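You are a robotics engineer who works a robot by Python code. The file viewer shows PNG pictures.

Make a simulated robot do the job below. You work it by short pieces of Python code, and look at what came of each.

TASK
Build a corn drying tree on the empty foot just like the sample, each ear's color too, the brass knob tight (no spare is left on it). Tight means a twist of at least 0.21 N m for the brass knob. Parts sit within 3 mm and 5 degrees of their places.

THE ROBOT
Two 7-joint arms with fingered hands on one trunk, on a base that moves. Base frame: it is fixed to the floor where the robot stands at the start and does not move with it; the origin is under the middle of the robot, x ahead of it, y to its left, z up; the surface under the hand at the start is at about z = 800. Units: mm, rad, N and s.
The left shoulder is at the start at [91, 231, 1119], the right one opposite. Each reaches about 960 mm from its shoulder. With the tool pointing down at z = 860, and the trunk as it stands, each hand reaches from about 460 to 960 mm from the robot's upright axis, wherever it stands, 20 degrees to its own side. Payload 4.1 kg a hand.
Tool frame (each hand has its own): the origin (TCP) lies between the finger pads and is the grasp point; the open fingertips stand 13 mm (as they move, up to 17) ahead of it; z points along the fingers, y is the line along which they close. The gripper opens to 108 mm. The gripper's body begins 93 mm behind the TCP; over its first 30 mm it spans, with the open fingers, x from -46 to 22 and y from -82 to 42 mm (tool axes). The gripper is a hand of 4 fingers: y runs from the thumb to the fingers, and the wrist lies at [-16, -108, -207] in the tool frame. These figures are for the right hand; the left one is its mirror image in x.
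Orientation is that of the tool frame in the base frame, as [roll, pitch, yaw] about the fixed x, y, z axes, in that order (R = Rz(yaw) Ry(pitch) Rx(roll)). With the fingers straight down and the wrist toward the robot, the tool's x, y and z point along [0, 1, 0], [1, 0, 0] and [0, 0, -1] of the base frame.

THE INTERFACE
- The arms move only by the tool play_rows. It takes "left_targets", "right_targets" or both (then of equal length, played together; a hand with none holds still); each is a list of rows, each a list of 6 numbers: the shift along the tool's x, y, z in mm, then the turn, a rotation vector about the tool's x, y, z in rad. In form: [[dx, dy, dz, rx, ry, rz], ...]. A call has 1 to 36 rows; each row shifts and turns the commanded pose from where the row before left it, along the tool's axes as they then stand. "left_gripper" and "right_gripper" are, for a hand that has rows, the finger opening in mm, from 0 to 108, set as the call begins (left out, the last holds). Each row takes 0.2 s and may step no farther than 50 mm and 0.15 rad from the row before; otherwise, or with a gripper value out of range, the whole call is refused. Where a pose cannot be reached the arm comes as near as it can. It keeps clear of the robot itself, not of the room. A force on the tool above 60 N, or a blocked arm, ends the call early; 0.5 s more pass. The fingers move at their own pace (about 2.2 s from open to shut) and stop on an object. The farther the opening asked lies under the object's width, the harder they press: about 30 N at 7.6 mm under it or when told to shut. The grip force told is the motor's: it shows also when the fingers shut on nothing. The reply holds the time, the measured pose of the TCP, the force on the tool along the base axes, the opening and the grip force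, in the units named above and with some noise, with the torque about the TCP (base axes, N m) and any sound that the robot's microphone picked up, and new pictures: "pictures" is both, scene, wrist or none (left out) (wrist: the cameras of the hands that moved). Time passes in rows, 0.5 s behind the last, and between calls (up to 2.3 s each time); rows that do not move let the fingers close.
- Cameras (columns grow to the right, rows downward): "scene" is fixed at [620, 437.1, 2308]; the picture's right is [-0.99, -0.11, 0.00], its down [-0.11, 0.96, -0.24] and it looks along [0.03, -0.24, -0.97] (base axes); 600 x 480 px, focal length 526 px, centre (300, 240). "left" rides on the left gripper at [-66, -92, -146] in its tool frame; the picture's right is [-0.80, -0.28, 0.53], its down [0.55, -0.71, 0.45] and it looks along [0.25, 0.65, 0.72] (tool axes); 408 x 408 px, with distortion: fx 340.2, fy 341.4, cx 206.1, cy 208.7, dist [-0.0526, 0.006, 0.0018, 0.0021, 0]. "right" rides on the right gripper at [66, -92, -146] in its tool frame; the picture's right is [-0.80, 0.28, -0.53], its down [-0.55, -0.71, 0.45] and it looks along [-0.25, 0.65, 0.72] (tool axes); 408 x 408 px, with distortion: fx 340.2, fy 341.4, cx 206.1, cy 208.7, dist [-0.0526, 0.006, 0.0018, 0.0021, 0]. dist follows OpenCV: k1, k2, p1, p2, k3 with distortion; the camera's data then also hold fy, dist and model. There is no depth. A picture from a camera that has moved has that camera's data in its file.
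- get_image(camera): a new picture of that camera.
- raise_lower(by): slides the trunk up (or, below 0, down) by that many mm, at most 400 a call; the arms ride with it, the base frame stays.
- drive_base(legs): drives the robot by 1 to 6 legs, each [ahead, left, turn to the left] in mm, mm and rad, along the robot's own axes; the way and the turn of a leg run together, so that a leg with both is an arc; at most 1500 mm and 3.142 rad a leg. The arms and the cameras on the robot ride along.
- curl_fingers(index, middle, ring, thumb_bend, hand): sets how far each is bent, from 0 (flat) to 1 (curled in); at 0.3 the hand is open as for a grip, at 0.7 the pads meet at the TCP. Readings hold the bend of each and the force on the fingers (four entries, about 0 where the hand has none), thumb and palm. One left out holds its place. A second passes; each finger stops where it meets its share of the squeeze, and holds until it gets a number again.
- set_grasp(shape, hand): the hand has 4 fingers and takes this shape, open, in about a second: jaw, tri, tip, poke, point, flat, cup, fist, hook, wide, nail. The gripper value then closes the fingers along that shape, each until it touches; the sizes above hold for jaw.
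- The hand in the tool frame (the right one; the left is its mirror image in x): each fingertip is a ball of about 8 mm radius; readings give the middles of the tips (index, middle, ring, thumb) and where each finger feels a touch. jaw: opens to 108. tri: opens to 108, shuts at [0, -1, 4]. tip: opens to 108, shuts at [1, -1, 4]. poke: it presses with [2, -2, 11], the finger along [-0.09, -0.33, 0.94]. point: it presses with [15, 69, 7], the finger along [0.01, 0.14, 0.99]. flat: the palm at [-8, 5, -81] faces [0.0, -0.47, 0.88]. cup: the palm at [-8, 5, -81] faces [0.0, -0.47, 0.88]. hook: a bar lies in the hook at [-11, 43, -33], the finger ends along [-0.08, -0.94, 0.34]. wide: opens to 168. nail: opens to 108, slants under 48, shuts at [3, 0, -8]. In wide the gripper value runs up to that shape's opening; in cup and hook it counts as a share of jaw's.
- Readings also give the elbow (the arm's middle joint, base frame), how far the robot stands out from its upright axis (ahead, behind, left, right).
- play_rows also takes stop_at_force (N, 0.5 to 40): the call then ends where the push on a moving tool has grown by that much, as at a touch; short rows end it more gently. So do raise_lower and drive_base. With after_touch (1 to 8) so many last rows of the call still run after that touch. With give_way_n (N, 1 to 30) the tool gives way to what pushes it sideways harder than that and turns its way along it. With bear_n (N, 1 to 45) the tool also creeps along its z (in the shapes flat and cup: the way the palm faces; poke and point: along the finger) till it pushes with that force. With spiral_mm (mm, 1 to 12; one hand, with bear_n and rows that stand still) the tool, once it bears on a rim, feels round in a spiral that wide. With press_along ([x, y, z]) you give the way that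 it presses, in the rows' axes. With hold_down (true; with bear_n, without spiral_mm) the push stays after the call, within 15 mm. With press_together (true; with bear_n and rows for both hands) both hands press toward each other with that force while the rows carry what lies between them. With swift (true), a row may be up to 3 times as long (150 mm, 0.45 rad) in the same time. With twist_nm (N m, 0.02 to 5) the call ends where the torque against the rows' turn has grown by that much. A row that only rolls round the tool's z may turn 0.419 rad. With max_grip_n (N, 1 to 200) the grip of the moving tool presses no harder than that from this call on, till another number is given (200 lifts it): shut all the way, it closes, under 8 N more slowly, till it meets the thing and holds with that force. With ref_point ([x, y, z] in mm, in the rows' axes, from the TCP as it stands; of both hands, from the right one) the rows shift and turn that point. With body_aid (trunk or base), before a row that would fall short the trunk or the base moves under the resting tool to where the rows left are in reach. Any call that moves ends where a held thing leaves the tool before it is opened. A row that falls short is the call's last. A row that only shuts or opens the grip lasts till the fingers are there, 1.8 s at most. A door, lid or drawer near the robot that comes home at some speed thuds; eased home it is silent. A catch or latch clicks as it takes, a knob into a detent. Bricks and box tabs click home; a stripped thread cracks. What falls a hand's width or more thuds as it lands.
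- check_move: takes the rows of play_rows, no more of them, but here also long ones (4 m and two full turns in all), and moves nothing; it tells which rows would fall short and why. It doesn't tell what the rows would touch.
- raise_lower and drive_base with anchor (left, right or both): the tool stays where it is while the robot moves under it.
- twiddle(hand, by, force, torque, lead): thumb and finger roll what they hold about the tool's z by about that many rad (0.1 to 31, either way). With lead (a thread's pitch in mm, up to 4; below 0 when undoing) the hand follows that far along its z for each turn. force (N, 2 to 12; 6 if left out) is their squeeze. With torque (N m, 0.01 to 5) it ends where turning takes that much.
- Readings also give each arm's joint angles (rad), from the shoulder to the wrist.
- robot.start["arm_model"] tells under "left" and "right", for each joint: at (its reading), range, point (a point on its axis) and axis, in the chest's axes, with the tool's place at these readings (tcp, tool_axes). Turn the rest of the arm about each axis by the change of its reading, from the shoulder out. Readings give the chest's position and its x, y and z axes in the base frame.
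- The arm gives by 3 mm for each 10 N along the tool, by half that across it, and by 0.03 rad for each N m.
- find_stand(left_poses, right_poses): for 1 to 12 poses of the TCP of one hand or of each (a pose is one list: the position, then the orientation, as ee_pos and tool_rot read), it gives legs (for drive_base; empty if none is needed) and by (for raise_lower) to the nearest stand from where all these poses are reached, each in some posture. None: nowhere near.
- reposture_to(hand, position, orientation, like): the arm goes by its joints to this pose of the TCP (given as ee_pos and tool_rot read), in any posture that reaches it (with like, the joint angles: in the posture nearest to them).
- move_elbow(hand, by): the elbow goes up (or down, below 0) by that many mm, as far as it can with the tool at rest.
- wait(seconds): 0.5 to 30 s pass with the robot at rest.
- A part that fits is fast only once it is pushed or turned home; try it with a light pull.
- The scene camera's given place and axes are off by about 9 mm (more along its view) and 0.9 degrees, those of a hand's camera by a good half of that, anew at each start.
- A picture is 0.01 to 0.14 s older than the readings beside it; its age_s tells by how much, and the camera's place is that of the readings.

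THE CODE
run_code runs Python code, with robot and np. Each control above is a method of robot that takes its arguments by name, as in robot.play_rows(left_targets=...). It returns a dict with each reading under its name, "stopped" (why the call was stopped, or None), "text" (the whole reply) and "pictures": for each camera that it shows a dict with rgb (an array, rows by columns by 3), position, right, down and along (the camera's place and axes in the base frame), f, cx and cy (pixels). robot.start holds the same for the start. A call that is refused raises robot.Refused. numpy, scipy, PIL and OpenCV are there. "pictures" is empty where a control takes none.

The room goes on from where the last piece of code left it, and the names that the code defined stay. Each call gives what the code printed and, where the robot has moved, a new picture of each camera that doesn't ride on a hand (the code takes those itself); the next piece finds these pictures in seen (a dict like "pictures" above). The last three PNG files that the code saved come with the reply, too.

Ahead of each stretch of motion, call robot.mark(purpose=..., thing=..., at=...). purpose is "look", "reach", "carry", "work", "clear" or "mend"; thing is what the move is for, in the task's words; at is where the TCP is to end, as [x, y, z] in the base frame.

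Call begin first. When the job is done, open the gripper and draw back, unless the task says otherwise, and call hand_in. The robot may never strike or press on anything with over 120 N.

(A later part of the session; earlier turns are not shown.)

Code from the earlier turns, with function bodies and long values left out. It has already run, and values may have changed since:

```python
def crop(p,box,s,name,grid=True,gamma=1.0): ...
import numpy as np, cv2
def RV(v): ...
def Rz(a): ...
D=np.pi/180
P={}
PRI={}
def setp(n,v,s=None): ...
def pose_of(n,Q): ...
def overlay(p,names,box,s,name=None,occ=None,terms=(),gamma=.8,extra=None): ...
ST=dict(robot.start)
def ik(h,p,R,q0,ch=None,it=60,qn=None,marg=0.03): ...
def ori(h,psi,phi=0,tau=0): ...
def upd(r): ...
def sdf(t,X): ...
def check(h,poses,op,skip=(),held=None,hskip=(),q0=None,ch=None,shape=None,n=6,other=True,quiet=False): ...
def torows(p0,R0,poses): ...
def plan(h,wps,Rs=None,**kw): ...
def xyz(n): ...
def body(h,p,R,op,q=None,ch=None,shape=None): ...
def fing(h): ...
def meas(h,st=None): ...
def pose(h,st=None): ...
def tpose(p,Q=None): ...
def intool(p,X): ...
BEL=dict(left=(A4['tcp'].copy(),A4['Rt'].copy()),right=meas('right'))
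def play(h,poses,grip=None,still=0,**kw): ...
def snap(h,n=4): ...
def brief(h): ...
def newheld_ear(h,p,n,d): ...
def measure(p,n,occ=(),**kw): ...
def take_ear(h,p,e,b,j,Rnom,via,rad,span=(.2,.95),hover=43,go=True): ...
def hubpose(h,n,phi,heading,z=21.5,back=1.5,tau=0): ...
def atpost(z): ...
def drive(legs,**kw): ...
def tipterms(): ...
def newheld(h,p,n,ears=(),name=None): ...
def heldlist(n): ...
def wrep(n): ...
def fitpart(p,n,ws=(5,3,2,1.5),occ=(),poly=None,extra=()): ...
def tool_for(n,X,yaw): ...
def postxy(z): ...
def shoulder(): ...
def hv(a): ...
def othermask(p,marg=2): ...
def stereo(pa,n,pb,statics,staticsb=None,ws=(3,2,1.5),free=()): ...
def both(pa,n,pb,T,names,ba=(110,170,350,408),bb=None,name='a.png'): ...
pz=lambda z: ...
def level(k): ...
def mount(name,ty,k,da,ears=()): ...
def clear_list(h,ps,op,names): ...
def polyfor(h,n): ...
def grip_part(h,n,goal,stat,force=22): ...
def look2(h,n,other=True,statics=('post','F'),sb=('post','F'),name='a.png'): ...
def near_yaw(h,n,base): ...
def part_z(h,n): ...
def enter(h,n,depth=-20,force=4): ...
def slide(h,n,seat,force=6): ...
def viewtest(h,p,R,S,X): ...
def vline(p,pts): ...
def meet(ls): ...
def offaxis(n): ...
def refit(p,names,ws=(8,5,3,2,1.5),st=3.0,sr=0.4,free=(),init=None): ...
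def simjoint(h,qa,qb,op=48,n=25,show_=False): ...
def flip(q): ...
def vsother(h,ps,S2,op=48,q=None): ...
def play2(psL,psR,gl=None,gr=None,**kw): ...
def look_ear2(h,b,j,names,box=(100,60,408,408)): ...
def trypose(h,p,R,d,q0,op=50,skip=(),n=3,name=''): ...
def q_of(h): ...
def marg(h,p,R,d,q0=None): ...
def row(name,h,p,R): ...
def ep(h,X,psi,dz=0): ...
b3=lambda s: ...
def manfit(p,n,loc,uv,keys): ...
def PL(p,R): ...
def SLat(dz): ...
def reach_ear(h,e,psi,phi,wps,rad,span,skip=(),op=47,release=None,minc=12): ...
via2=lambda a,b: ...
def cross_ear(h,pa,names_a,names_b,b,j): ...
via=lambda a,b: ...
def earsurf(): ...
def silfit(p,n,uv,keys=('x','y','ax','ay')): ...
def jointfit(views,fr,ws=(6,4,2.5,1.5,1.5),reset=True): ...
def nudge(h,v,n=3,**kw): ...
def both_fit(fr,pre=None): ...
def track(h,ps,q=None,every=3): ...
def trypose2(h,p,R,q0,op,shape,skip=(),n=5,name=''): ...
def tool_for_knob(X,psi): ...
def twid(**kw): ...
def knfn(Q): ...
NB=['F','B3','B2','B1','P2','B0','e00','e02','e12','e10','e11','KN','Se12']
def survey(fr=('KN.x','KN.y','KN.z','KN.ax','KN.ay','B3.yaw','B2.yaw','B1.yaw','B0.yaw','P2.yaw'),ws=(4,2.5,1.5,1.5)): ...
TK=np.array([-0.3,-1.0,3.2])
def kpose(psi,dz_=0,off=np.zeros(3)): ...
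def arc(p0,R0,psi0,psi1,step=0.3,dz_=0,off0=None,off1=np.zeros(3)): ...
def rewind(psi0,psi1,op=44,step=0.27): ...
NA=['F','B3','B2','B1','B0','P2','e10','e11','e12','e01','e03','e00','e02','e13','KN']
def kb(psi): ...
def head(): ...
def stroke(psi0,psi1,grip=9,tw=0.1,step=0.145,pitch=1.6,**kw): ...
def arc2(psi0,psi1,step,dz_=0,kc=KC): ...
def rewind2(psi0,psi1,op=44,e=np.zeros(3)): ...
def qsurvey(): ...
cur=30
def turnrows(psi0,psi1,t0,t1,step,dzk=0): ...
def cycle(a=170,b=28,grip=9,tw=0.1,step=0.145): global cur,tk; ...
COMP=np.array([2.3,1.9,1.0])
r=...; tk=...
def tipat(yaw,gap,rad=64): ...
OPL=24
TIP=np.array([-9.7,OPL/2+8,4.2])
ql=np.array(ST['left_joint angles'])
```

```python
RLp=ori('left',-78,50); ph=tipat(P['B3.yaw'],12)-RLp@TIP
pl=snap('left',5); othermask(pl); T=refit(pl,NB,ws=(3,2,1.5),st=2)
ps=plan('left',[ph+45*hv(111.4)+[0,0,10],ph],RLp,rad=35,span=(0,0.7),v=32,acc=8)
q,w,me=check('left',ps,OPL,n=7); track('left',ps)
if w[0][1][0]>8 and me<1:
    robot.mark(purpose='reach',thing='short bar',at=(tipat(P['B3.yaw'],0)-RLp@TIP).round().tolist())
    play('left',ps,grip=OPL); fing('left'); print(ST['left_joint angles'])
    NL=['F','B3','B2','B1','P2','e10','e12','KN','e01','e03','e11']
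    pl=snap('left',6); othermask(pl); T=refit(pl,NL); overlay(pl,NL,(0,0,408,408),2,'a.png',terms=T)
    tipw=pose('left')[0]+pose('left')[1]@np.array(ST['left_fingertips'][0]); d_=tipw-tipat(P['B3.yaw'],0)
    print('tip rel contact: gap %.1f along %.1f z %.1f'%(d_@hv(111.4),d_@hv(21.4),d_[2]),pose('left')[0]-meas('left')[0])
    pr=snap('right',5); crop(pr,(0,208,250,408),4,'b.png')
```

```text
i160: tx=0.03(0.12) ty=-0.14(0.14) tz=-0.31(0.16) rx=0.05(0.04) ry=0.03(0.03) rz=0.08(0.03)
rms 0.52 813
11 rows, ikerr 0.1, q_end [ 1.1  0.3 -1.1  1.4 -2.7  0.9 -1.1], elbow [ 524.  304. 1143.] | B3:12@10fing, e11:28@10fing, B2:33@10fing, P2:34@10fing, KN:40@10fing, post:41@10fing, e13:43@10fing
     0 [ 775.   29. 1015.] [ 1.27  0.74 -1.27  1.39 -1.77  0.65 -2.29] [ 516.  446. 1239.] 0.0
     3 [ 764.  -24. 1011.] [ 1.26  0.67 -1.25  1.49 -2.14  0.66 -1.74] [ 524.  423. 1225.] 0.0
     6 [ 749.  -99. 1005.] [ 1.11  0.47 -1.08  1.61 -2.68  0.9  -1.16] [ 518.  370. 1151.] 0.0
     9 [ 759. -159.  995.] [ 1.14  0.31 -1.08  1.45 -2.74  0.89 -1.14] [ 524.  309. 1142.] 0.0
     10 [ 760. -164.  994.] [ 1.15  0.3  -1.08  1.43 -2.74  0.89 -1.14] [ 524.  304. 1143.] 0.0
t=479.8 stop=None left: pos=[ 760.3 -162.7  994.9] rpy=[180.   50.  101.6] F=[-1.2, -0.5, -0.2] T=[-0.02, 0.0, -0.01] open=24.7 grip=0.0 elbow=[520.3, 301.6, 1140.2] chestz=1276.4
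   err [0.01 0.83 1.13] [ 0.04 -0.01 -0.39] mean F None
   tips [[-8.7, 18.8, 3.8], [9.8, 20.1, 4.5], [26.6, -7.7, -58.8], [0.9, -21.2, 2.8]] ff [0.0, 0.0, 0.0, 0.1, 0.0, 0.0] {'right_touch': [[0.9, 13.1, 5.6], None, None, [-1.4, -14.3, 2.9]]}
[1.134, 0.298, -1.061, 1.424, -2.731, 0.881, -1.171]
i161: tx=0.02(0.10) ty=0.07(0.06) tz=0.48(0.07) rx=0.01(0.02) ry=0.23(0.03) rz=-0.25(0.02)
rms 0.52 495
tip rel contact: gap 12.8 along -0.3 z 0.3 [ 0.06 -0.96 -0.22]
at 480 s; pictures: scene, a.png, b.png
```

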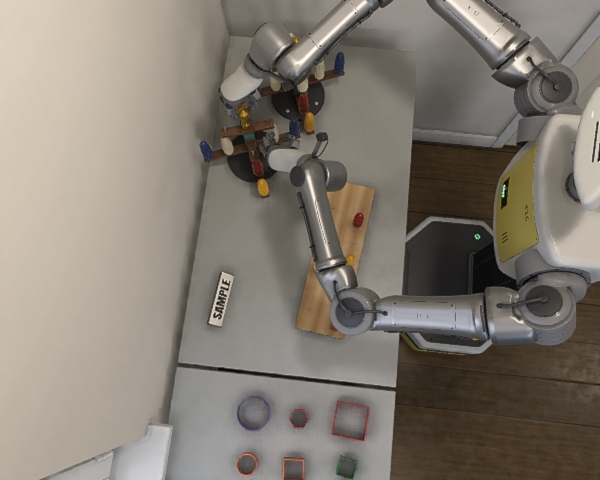

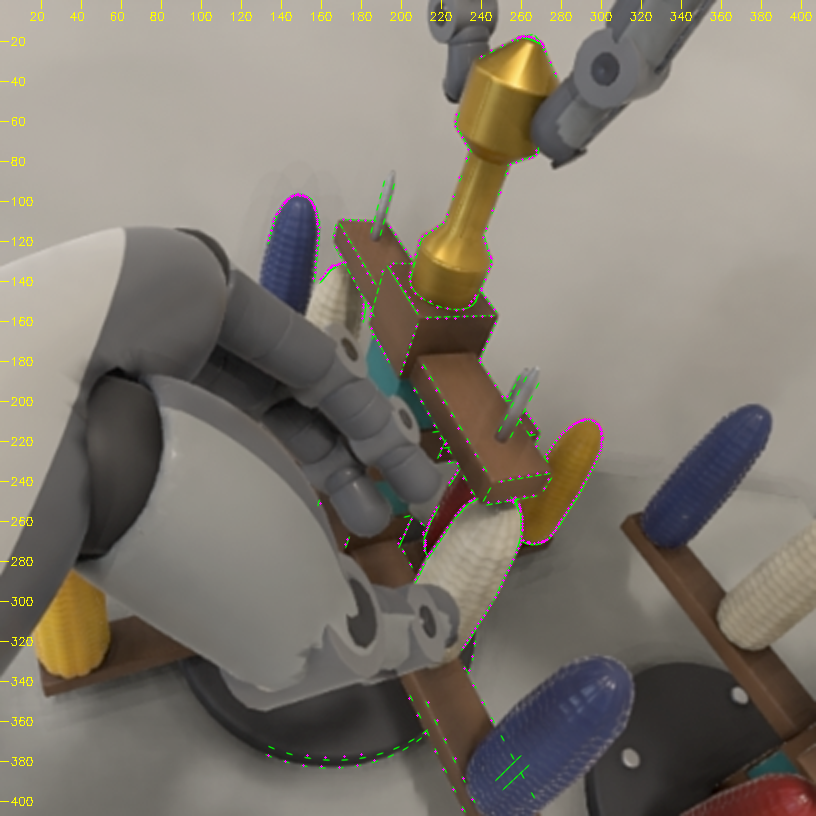

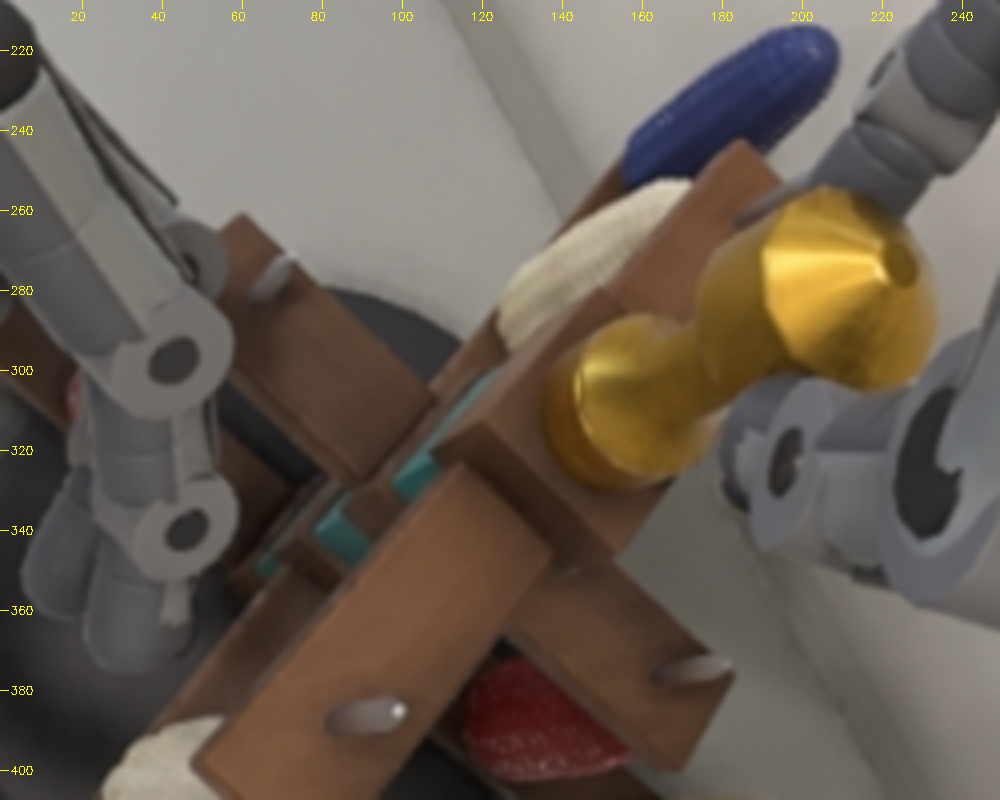

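```python
robot.mark(purpose='work',thing='short bar',at=(pose('left')[0]-17*hv(111.4)).round().tolist())
p0,R0=pose('left')
r=play('left',[(p0-s*hv(110),R0) for s in (4,8,11,13,14.5,16)],still=2,stop_at_force=7); print(ST['left_finger forces'],ST['right_wrist_torque'],ST['right_ft_force'])
NB=['F','B3','B2','B1','P2','e10','e12','KN','e01','e03','e11','e02','e13','Se12','Sb1','Se10']
def survey2(pre=None,fr=('KN.x','KN.y','KN.z','KN.ax','KN.ay','B3.yaw','B3.x','B3.y','B2.yaw','B1.yaw','B0.yaw','P2.yaw','F.yaw','F.x','F.y'),ws=(5,3,2,1.5,1.5)):
    if pre: P.update(pre)
    pa=snap('right',6); othermask(pa); pb=snap('left',6); othermask(pb)
    for k in('tx','ty','tz'): setp(pa['id']+'.'+k,0,2.0)
    T=jointfit([(pa,NA),(pb,NB)],list(fr),ws=ws); BEL['right']=tpose(pa); BEL['left']=tpose(pb)
    overlay(pa,NA,(0,180,260,408),4,'a.png'); overlay(pb,NB,(110,0,370,300),4,'b.png')
    print('knob head in tool',intool(pa,xyz('KN')+[0,0,65]),'| abs yaws',[round(P['F.yaw']+P[b_+'.yaw']-21.4,2) for b_ in('B0','B1','B2','B3')]); return pa,pb
FR=('KN.x','KN.y','KN.z','KN.ax','KN.ay','B3.yaw','B3.x','B3.y','B2.yaw','B1.yaw','B0.yaw','P2.yaw')
pa,pb=survey2({'B3.yaw':-1.5},fr=FR)
```

```text
t=481.9 stop=None left: pos=[ 765.1 -175.2  995.4] rpy=[-179.9   49.8  101.9] F=[-1.8, 4.8, -1.5] T=[0.0, 0.0, 0.09] open=24.2 grip=0.1 elbow=[522.4, 291.1, 1142.4] chestz=1277.1
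   err [-0.73  3.49  0.72] [ 0.12 -0.09  0.28] mean F [-0.86, 3.61, -1.0]
[4.6, 0.0, 0.0, 0.1, 0.0, 0.0] [0.01, 0.04, 0.01] [2.6, 2.0, -0.3]
i163: tx=0.00(0.18) ty=-0.25(0.11) tz=-0.34(0.20) rx=-0.13(0.04) ry=-0.06(0.05) rz=-0.20(0.04)
i164: tx=0.42(0.07) ty=2.18(0.06) tz=0.80(0.11) rx=0.16(0.02) ry=0.30(0.03) rz=-0.14(0.02)
KN: x=-0.70(0.18) y=-0.01(0.09) z=0.88(0.13) ax=-0.31(0.09) ay=-1.23(0.23)
B3: yaw=-1.85(0.09) x=0.42(0.12) y=-0.13(0.07)
B2: yaw=-1.95(0.10)
B1: yaw=-0.49(0.04)
B0: yaw=-0.39(0.04)
P2: yaw=-1.48(0.70)
rms 0.53 1092
knob head in tool [ 1.68 -1.28  3.59] | abs yaws [np.float64(-0.39), np.float64(-0.49), np.float64(-1.95), np.float64(-1.85)]
at 482 s; pictures: scene, a.png, b.png
```

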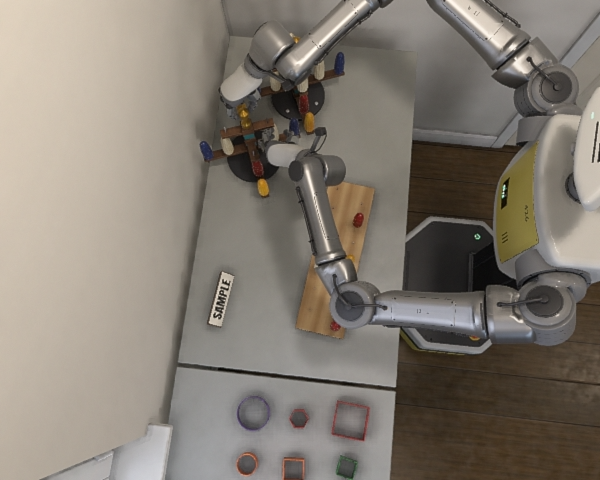

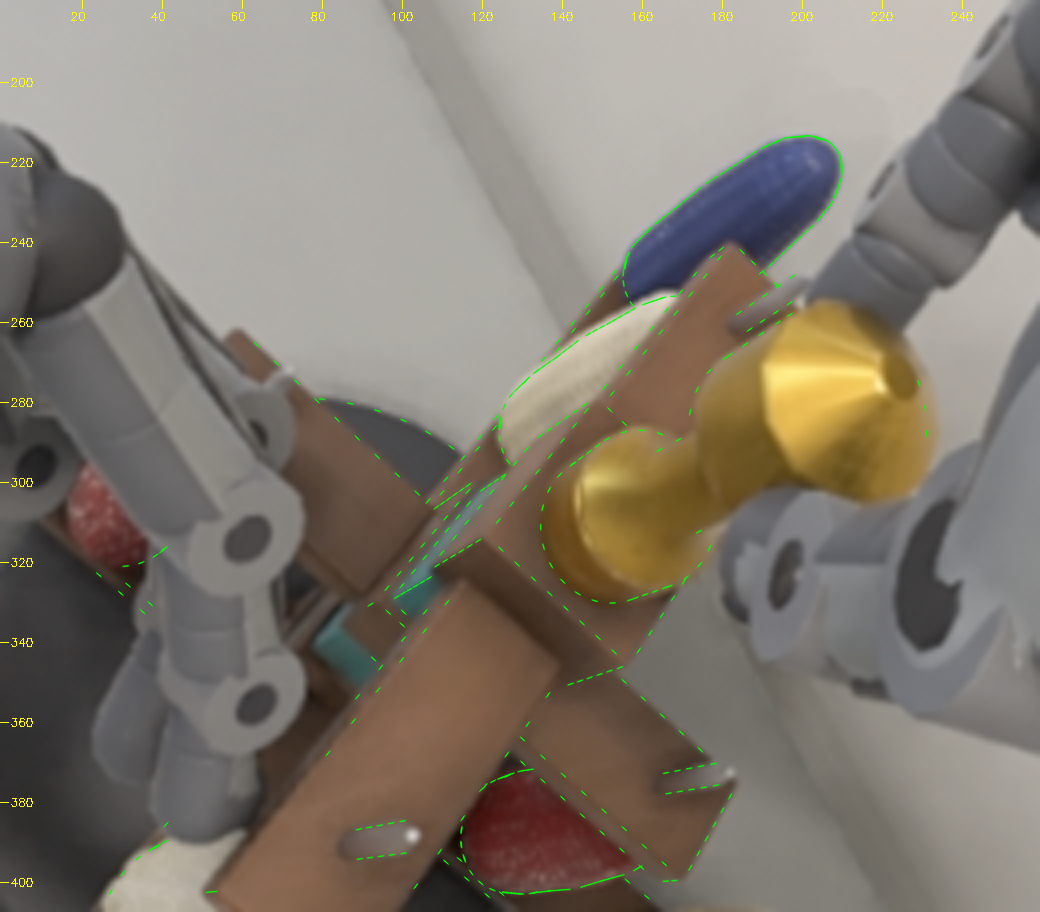

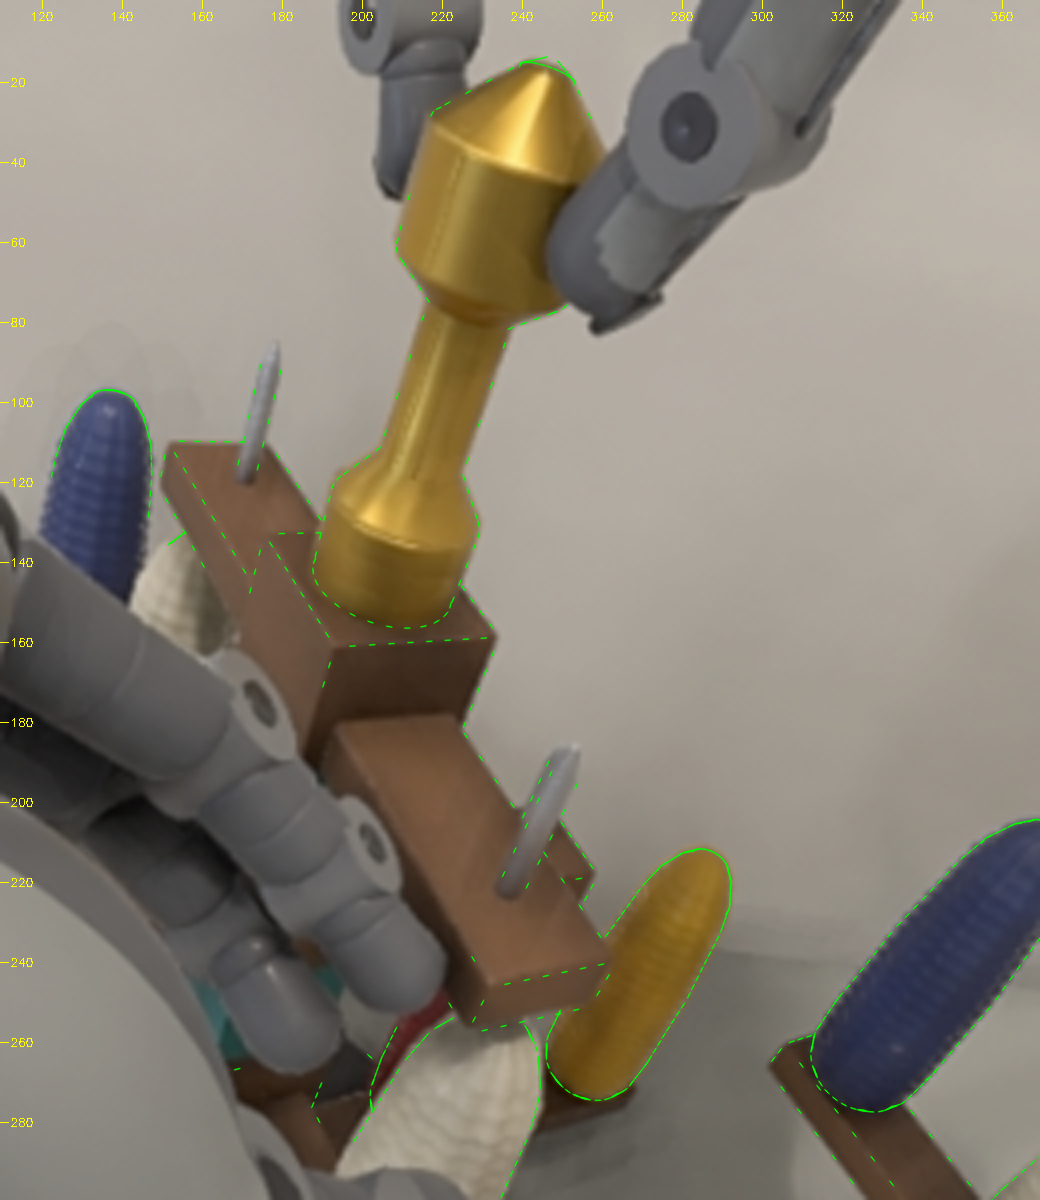

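```python
nudge('left',-1.5*hv(110),n=2,stop_at_force=4)
robot.mark(purpose='work',thing='brass knob',at=pose('right')[0].round().tolist())
r=upd(robot.play_rows(right_targets=[[0.0]*6]*4,right_gripper=0,max_grip_n=25)); brief('right'); fing('right'); print(ST['right_mean force'],ST['left_ft_force'])
h0=head(); tk=np.array([0.8,-0.8,3.4])
rows=turnrows(h0,h0-92,tk,tk,0.06,-0.2); print(len(rows))
r=upd(robot.play_rows(right_targets=rows,twist_nm=0.32)); brief('right'); brief('left'); fing('right'); print(r['stopped'],'turned',h0-head())
print([l for l in r['text'].split('\n') if not l.startswith(('left','right_','chest','stands','robot x','trunk'))])
BEL['right']=(meas('right')[0]+kb(head()),meas('right')[1])
pa,pb=survey2({'B3.yaw':-1.2},fr=FR)
```

```text
t=482.8 stop=None left: pos=[ 767.8 -176.2  993.6] rpy=[-179.9   49.8  101.9] F=[-2.9, 5.4, -0.4] T=[0.01, 0.0, 0.06] open=24.6 grip=0.1 elbow=[520.6, 285.9, 1142.6] chestz=1277.1
   moved [ 2.7 -1.  -1.8] asked [ 0.51 -1.41 -0.  ]
t=484.5 stop=stopped in row 4 (right hand): the held thing left the tool; right: pos=[ 853.3 -180.7 1101.1] rpy=[179.8   0.4 122.7] F=[-0.2, 1.1, 1.6] T=[0.0, -0.01, -0.02] open=20.6 grip=24.4 elbow=[465.2, -415.6, 1368.9] chestz=1278.0
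   tips [[5.1, -11.7, -2.9], [-10.2, -3.7, -52.3], [-27.2, -7.6, -60.9], [-2.4, -35.8, 2.8]] ff [1.2, 0.0, 0.1, 0.0, 0.1, 0.0] {'right_touch': [[2.5, -5.5, 3.0], None, None, None]}
[-2.83, -0.43, 15.73] [0.0, -0.5, 1.0]
28
t=490.4 stop=None right: pos=[ 851.7 -175.3 1105.4] rpy=[179.7  -0.4  31.1] F=[-7.4, 5.8, 8.2] T=[0.11, 0.03, 0.06] open=0.0 grip=24.7 elbow=[520.7, -316.4, 1370.8] chestz=1275.0
t=490.4 stop=None left: pos=[ 766.8 -177.5  995.2] rpy=[180.   50.1 101.6] F=[0.6, -0.4, -0.2] T=[0.01, -0.01, 0.0] open=25.1 grip=0.0 elbow=[524.1, 286.2, 1141.1] chestz=1275.0
   tips [[3.3, -7.8, -0.2], [-9.3, -3.5, -51.3], [-27.4, -7.6, -60.1], [-0.9, -17.0, 5.9]] ff [19.2, 0.0, 0.0, 0.0, 0.0, 0.1] {'right_touch': [[3.0, -9.3, 6.3], None, None, None]}
None turned 91.61595144141863
['time_s: 490.4', "right joints allow a turn about the tool's z of: [1.047, -2.793]"]
i165: tx=-0.53(0.14) ty=-0.30(0.13) tz=0.06(0.16) rx=-0.11(0.04) ry=0.11(0.04) rz=0.41(0.04)
i166: tx=-2.54(0.06) ty=-0.96(0.07) tz=2.02(0.11) rx=-0.05(0.02) ry=-0.06(0.03) rz=0.16(0.02)
KN: x=0.88(0.12) y=-0.03(0.10) z=0.95(0.12) ax=-0.22(0.12) ay=-2.80(0.21)
B3: yaw=0.37(0.08) x=0.18(0.09) y=-0.09(0.07)
B2: yaw=-0.02(0.14)
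B1: yaw=0.67(0.03)
B0: yaw=0.31(0.04)
P2: yaw=0.40(0.74)
rms 0.55 1218
knob head in tool [ 2.68  2.6  17.84] | abs yaws [np.float64(0.31), np.float64(0.67), np.float64(-0.02), np.float64(0.37)]
at 491 s; pictures: scene, a.png, b.png
```

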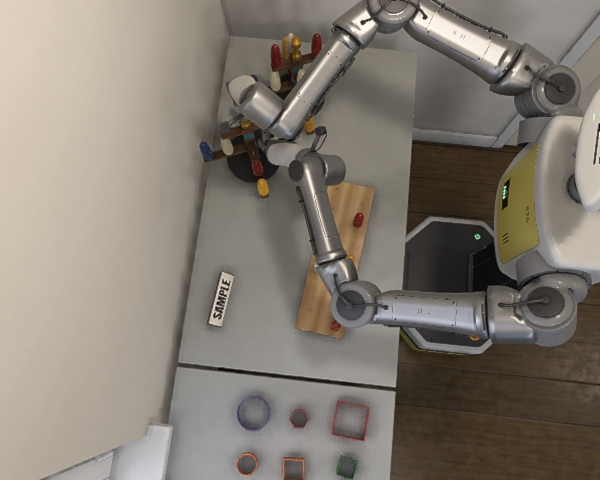

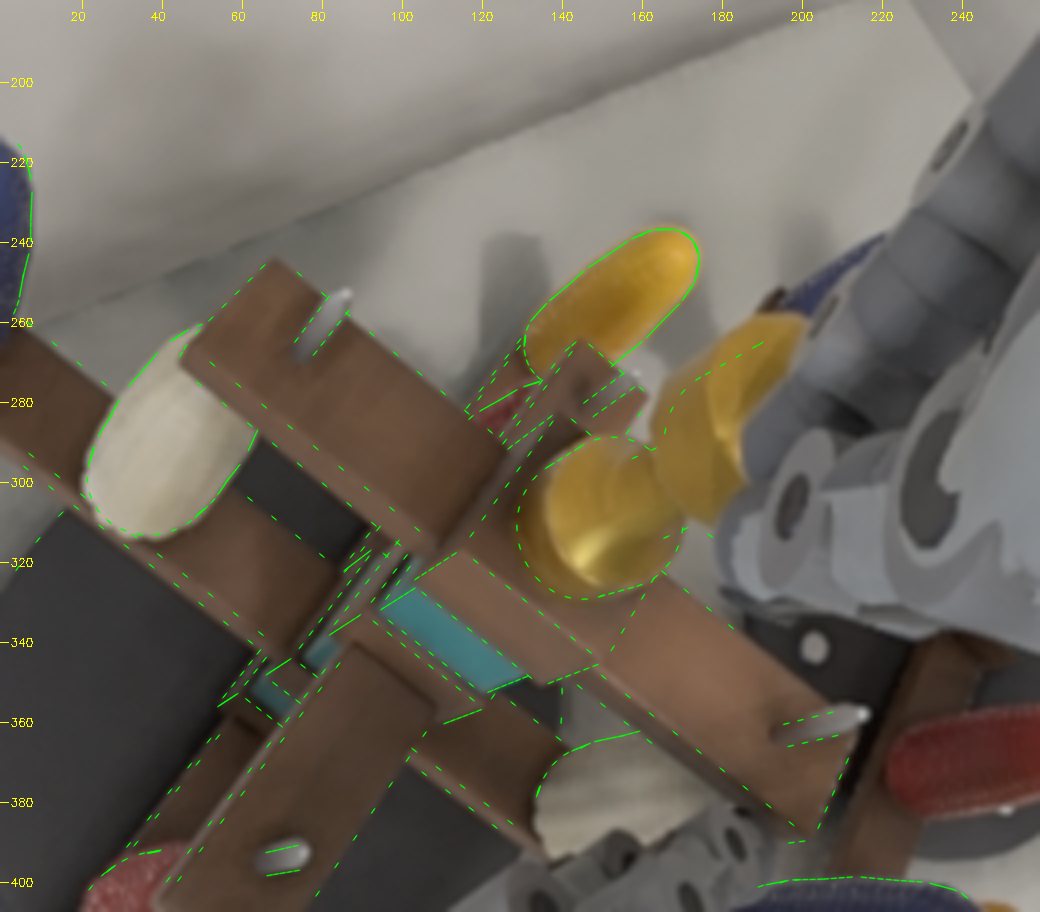

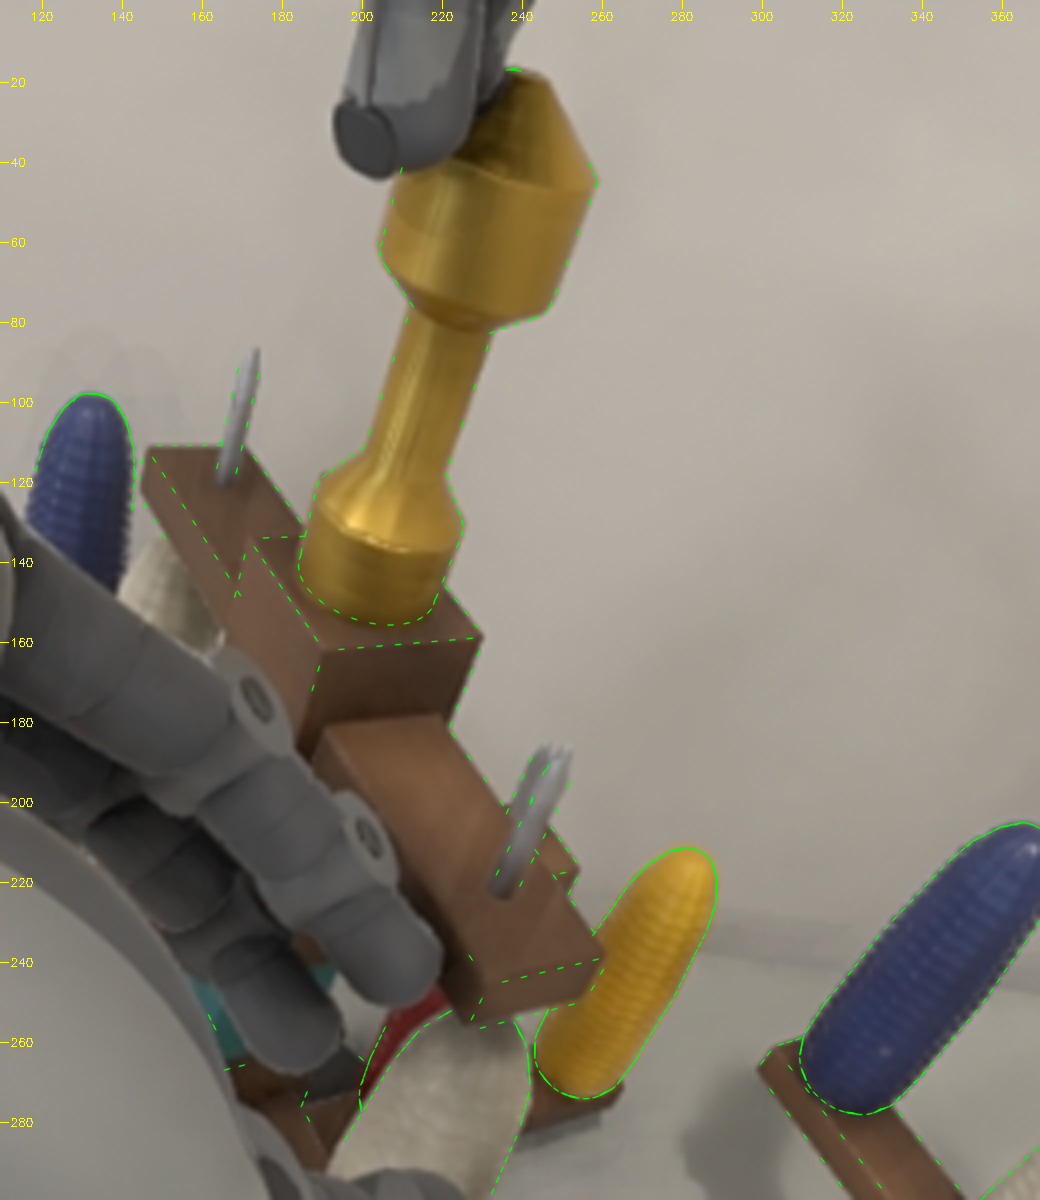

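```python
p0,R0=pose('right')
robot.mark(purpose='mend',thing='brass knob',at=(p0+[0,0,24]).round().tolist())
r=upd(robot.play_rows(right_targets=torows(p0,R0,[(p0+[0,0,z_],R0) for z_ in (3,9,17,24)]))); brief('right'); fing('right')
if np.linalg.norm(ST['right_ft_force'])<3:
    r=upd(robot.set_grasp(shape='tri',hand='right')); brief('right'); fing('right')
BEL['right']=(meas('right')[0]+kb(head()),meas('right')[1]); brief('left')
for k in ('F.x','F.y','F.yaw'): print(k,P[k],PRI[k])
NA=['F','B3','B2','B1','B0','P2','e10','e11','e12','e01','e03','e00','e02','e13','KN','Se12','Sb1','SF','Se10','Se00','Se02']
pa,pb=survey2({'KN.ay':0,'KN.x':-0.3},fr=FR+('F.x','F.y'))
```

```text
t=492.7 stop=None right: pos=[ 853.7 -178.9 1122.9] rpy=[179.3  -0.2  30.7] F=[-0.6, -0.4, 0.7] T=[0.01, -0.02, 0.0] open=0.0 grip=25.0 elbow=[519.3, -317.2, 1382.2] chestz=1277.7
   tips [[1.6, 5.1, 5.0], [-9.7, -1.6, -50.7], [-26.5, -7.7, -61.4], [0.5, -9.7, 5.2]] ff [0.0, 0.0, 0.0, 0.1, 0.0, 0.0] {'left_touch': [[-13.6, 20.0, 13.2], None, None, None]}
t=493.6 stop=None right: pos=[ 853.6 -178.9 1122.8] rpy=[179.3  -0.2  30.7] F=[-0.3, 0.0, -0.3] T=[-0.01, -0.05, 0.01] open=102.2 grip=0.1 elbow=[519.4, -317.3, 1382.8] chestz=1277.7
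   tips [[7.6, 54.0, 6.1], [-10.4, 55.3, 4.1], [-26.5, -8.1, -60.2], [-6.3, -58.0, 2.0]] ff [0.1, 0.1, 0.0, 0.0, 0.0, 0.0] {'left_touch': [[-14.2, 19.8, 12.3], None, None, None]}
t=493.6 stop=None left: pos=[ 766.2 -176.4  995.4] rpy=[-179.8   50.   101.9] F=[-0.6, 1.2, 0.0] T=[0.0, 0.03, 0.04] open=24.9 grip=0.0 elbow=[521.8, 288.0, 1141.6] chestz=1277.7
F.x 852.484632011667 (np.float64(852.42789996368), 1)
F.y -179.49668984405753 (np.float64(-178.8714327636328), 1)
F.yaw 21.4 (21.5, 0.6)
i167: tx=-0.24(0.28) ty=-0.23(0.19) tz=0.60(0.16) rx=0.02(0.03) ry=0.14(0.04) rz=0.24(0.08)
i168: tx=0.97(0.24) ty=-0.24(0.17) tz=-0.14(0.11) rx=0.10(0.03) ry=0.22(0.03) rz=-0.07(0.07)
KN: x=0.70(0.13) y=-0.08(0.11) z=0.58(0.10) ax=0.14(0.10) ay=-0.73(0.12)
B3: yaw=1.32(0.10) x=0.24(0.10) y=-0.19(0.07)
B2: yaw=0.51(0.16)
B1: yaw=0.98(0.08)
B0: yaw=0.07(0.08)
P2: yaw=0.83(0.84)
F: x=853.01(0.24) y=-179.33(0.10)
rms 0.54 1351
knob head in tool [ 3.17 -1.6  36.14] | abs yaws [np.float64(0.07), np.float64(0.98), np.float64(0.51), np.float64(1.32)]
at 494 s; pictures: scene, a.png, b.png
```

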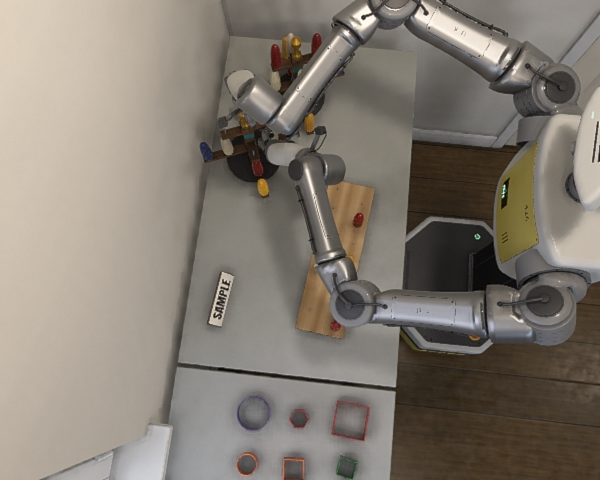

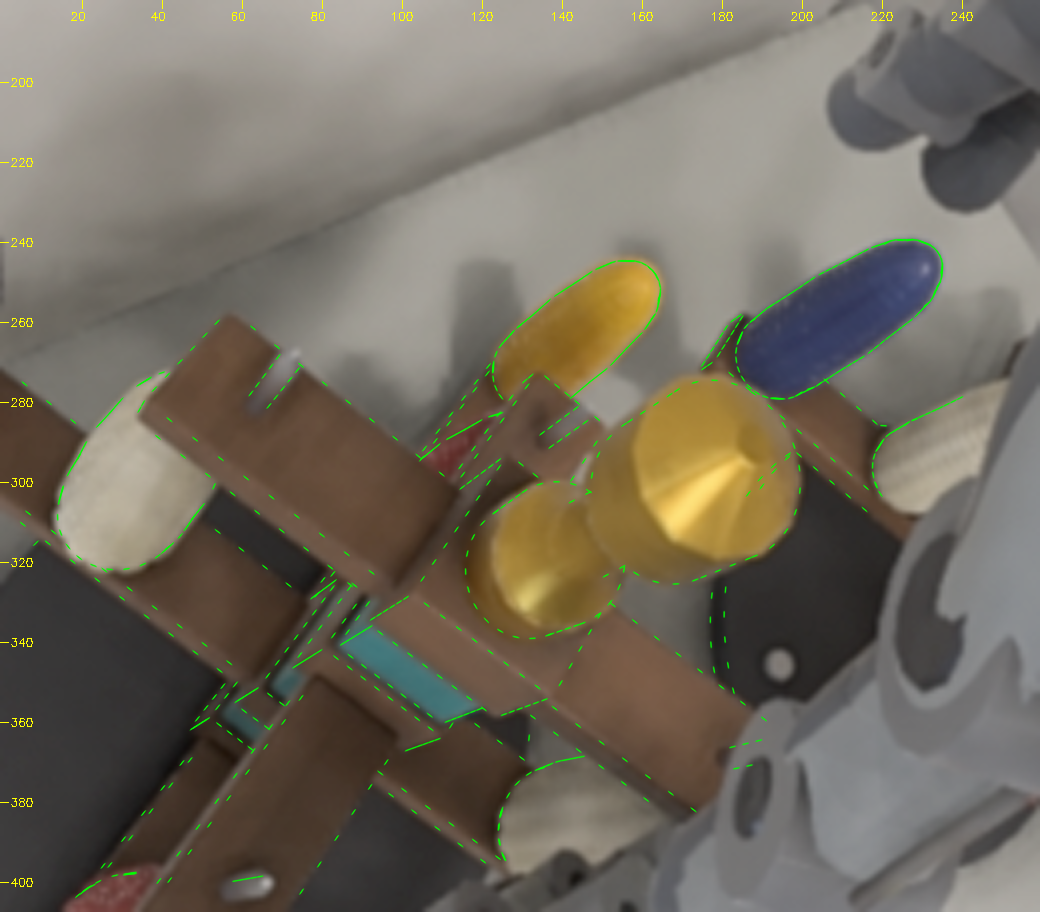

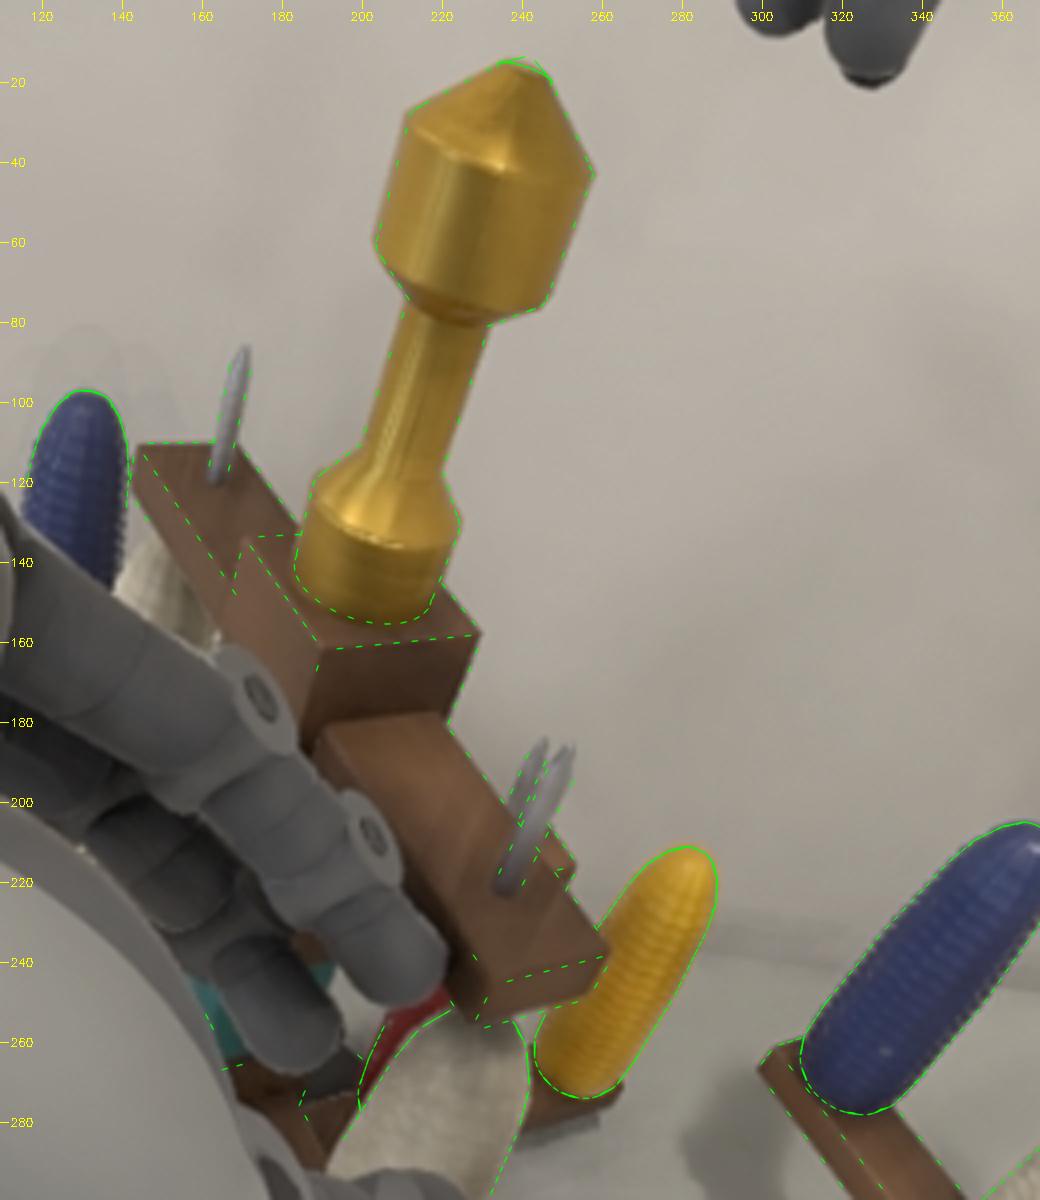

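```python
TK=np.array([0.3,-0.8,2.0]); h0=head(); tk=intool(pa,xyz('KN')+[0,0,65])
rows=turnrows(h0,160,tk,TK,0.145)
p,R=pose('right'); ps=[]
for r_ in rows: p=p+R@np.array(r_[:3]); R=R@RV(np.array(r_[3:])); ps.append((p,R))
ops=[max(46,102-10*i) for i in range(len(ps))]
q,w,me=check('right',ps,ops,n=5)
if me<1 and w[0][1][0]>4:
    robot.mark(purpose='reach',thing='brass knob',at=ps[-1][0].round().tolist())
    r=upd(robot.play_rows(right_targets=rows,right_gripper=46)); brief('right'); fing('right')
    BEL['right']=(meas('right')[0]+kb(head()),meas('right')[1]); pa,pb=survey2(fr=FR)
```

```text
17 rows, ikerr 0.1, q_end [ 1.5  0.9 -1.3  1.2  2.1 -1.1 -0.8], elbow [ 499. -384. 1329.] | KN:10@11fing, post:48@16fing, otherarm:49@0fing, B3:51@15fing, wallx:82@4fing
t=497.5 stop=None right: pos=[ 855.1 -177.7 1088.2] rpy=[179.9   0.6 159.9] F=[0.2, -0.2, -0.4] T=[-0.05, 0.02, 0.0] open=45.0 grip=0.1 elbow=[496.9, -379.7, 1322.7] chestz=1278.5
   tips [[9.2, 30.1, 4.1], [-10.7, 29.9, 3.6], [-26.5, -8.1, -60.2], [-2.9, -31.5, 3.2]] ff [0.0, 0.0, 0.1, 0.0, 0.1, 0.1] {}
i169: tx=-0.10(0.16) ty=0.26(0.15) tz=-0.93(0.25) rx=-0.06(0.04) ry=0.03(0.04) rz=0.01(0.05)
i170: tx=0.13(0.06) ty=0.03(0.07) tz=-0.18(0.10) rx=-0.01(0.02) ry=0.02(0.03) rz=-0.11(0.02)
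KN: x=-0.29(0.16) y=0.17(0.09) z=0.55(0.10) ax=0.01(0.09) ay=-0.43(0.15)
B3: yaw=1.15(0.09) x=0.52(0.10) y=0.03(0.08)
B2: yaw=0.55(0.12)
B1: yaw=0.87(0.04)
B0: yaw=0.11(0.04)
P2: yaw=2.70(0.75)
rms 0.58 1062
knob head in tool [ 1.56 -2.02  0.86] | abs yaws [np.float64(0.11), np.float64(0.87), np.float64(0.55), np.float64(1.15)]
at 498 s; pictures: scene, a.png, b.png
```

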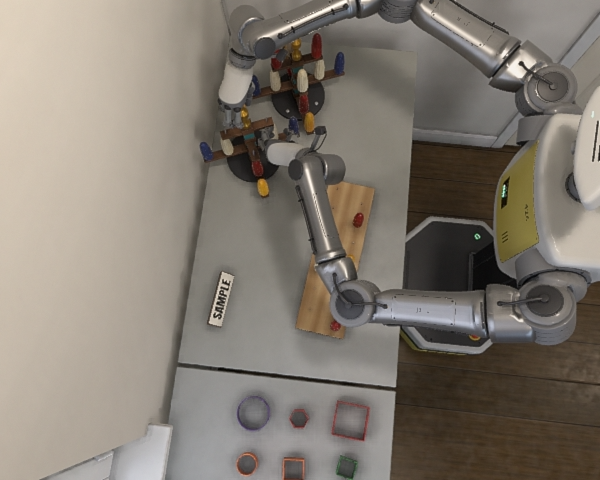

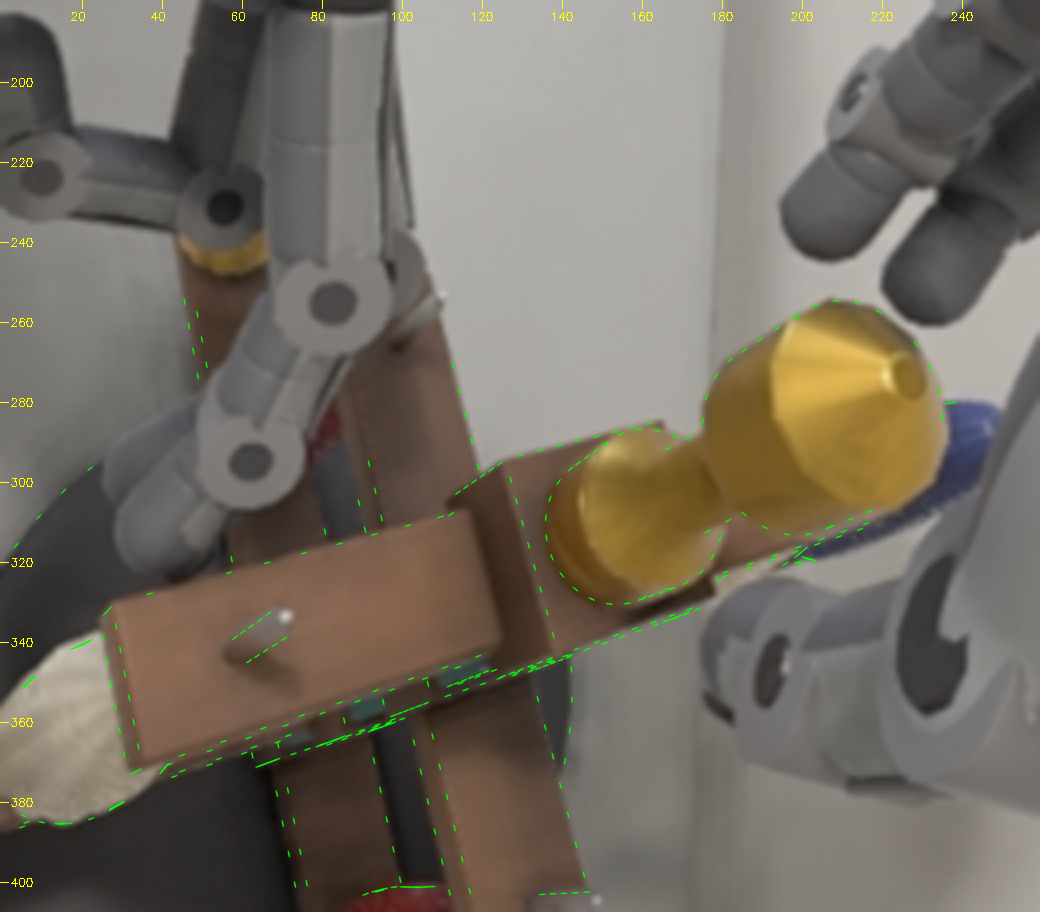

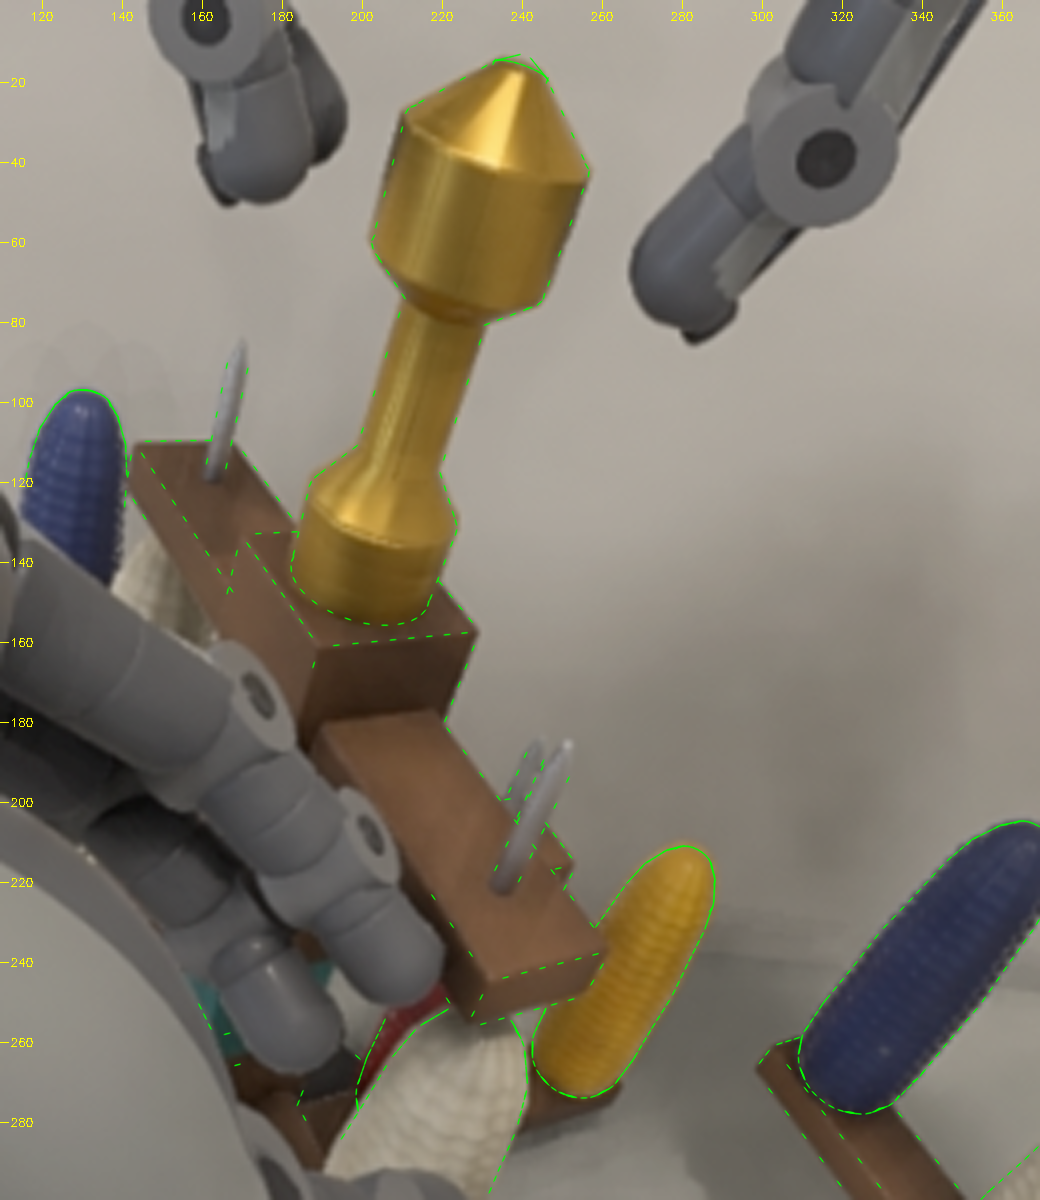

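```python
tk=intool(pa,xyz('KN')+[0,0,65])
robot.mark(purpose='work',thing='brass knob',at=pose('right')[0].round().tolist())
r=upd(robot.play_rows(right_targets=[[0.0]*6]*6,right_gripper=0,max_grip_n=16)); brief('right'); fing('right'); print(r['stopped'],r.get('right_mean force'),ST['left_ft_force'],ST['right_touch'])
pb=snap('left',4); crop(pb,(140,0,340,170),5,'b.png')
```

```text
t=500.0 stop=None right: pos=[ 855.5 -177.8 1087.8] rpy=[179.9   0.3 159.7] F=[1.0, 1.4, 0.6] T=[0.03, -0.05, -0.05] open=19.5 grip=16.1 elbow=[496.9, -379.7, 1322.7] chestz=1278.5
   tips [[10.5, 15.3, 4.7], [-9.3, 15.7, 3.2], [-27.6, -5.6, -70.2], [-1.7, -18.7, 1.9]] ff [8.2, 4.3, 0.0, 0.1, 11.9, 0.0] {'right_touch': [[7.9, 10.6, 4.3], [-7.7, 10.9, 5.9], None, [1.0, -13.8, 2.2]]}
None [0.86, 0.93, 0.27] [-0.9, 0.1, -0.3] [[7.9, 10.6, 4.3], [-7.7, 10.9, 5.9], None, [1.0, -13.8, 2.2]]
at 500 s; pictures: scene, b.png
```

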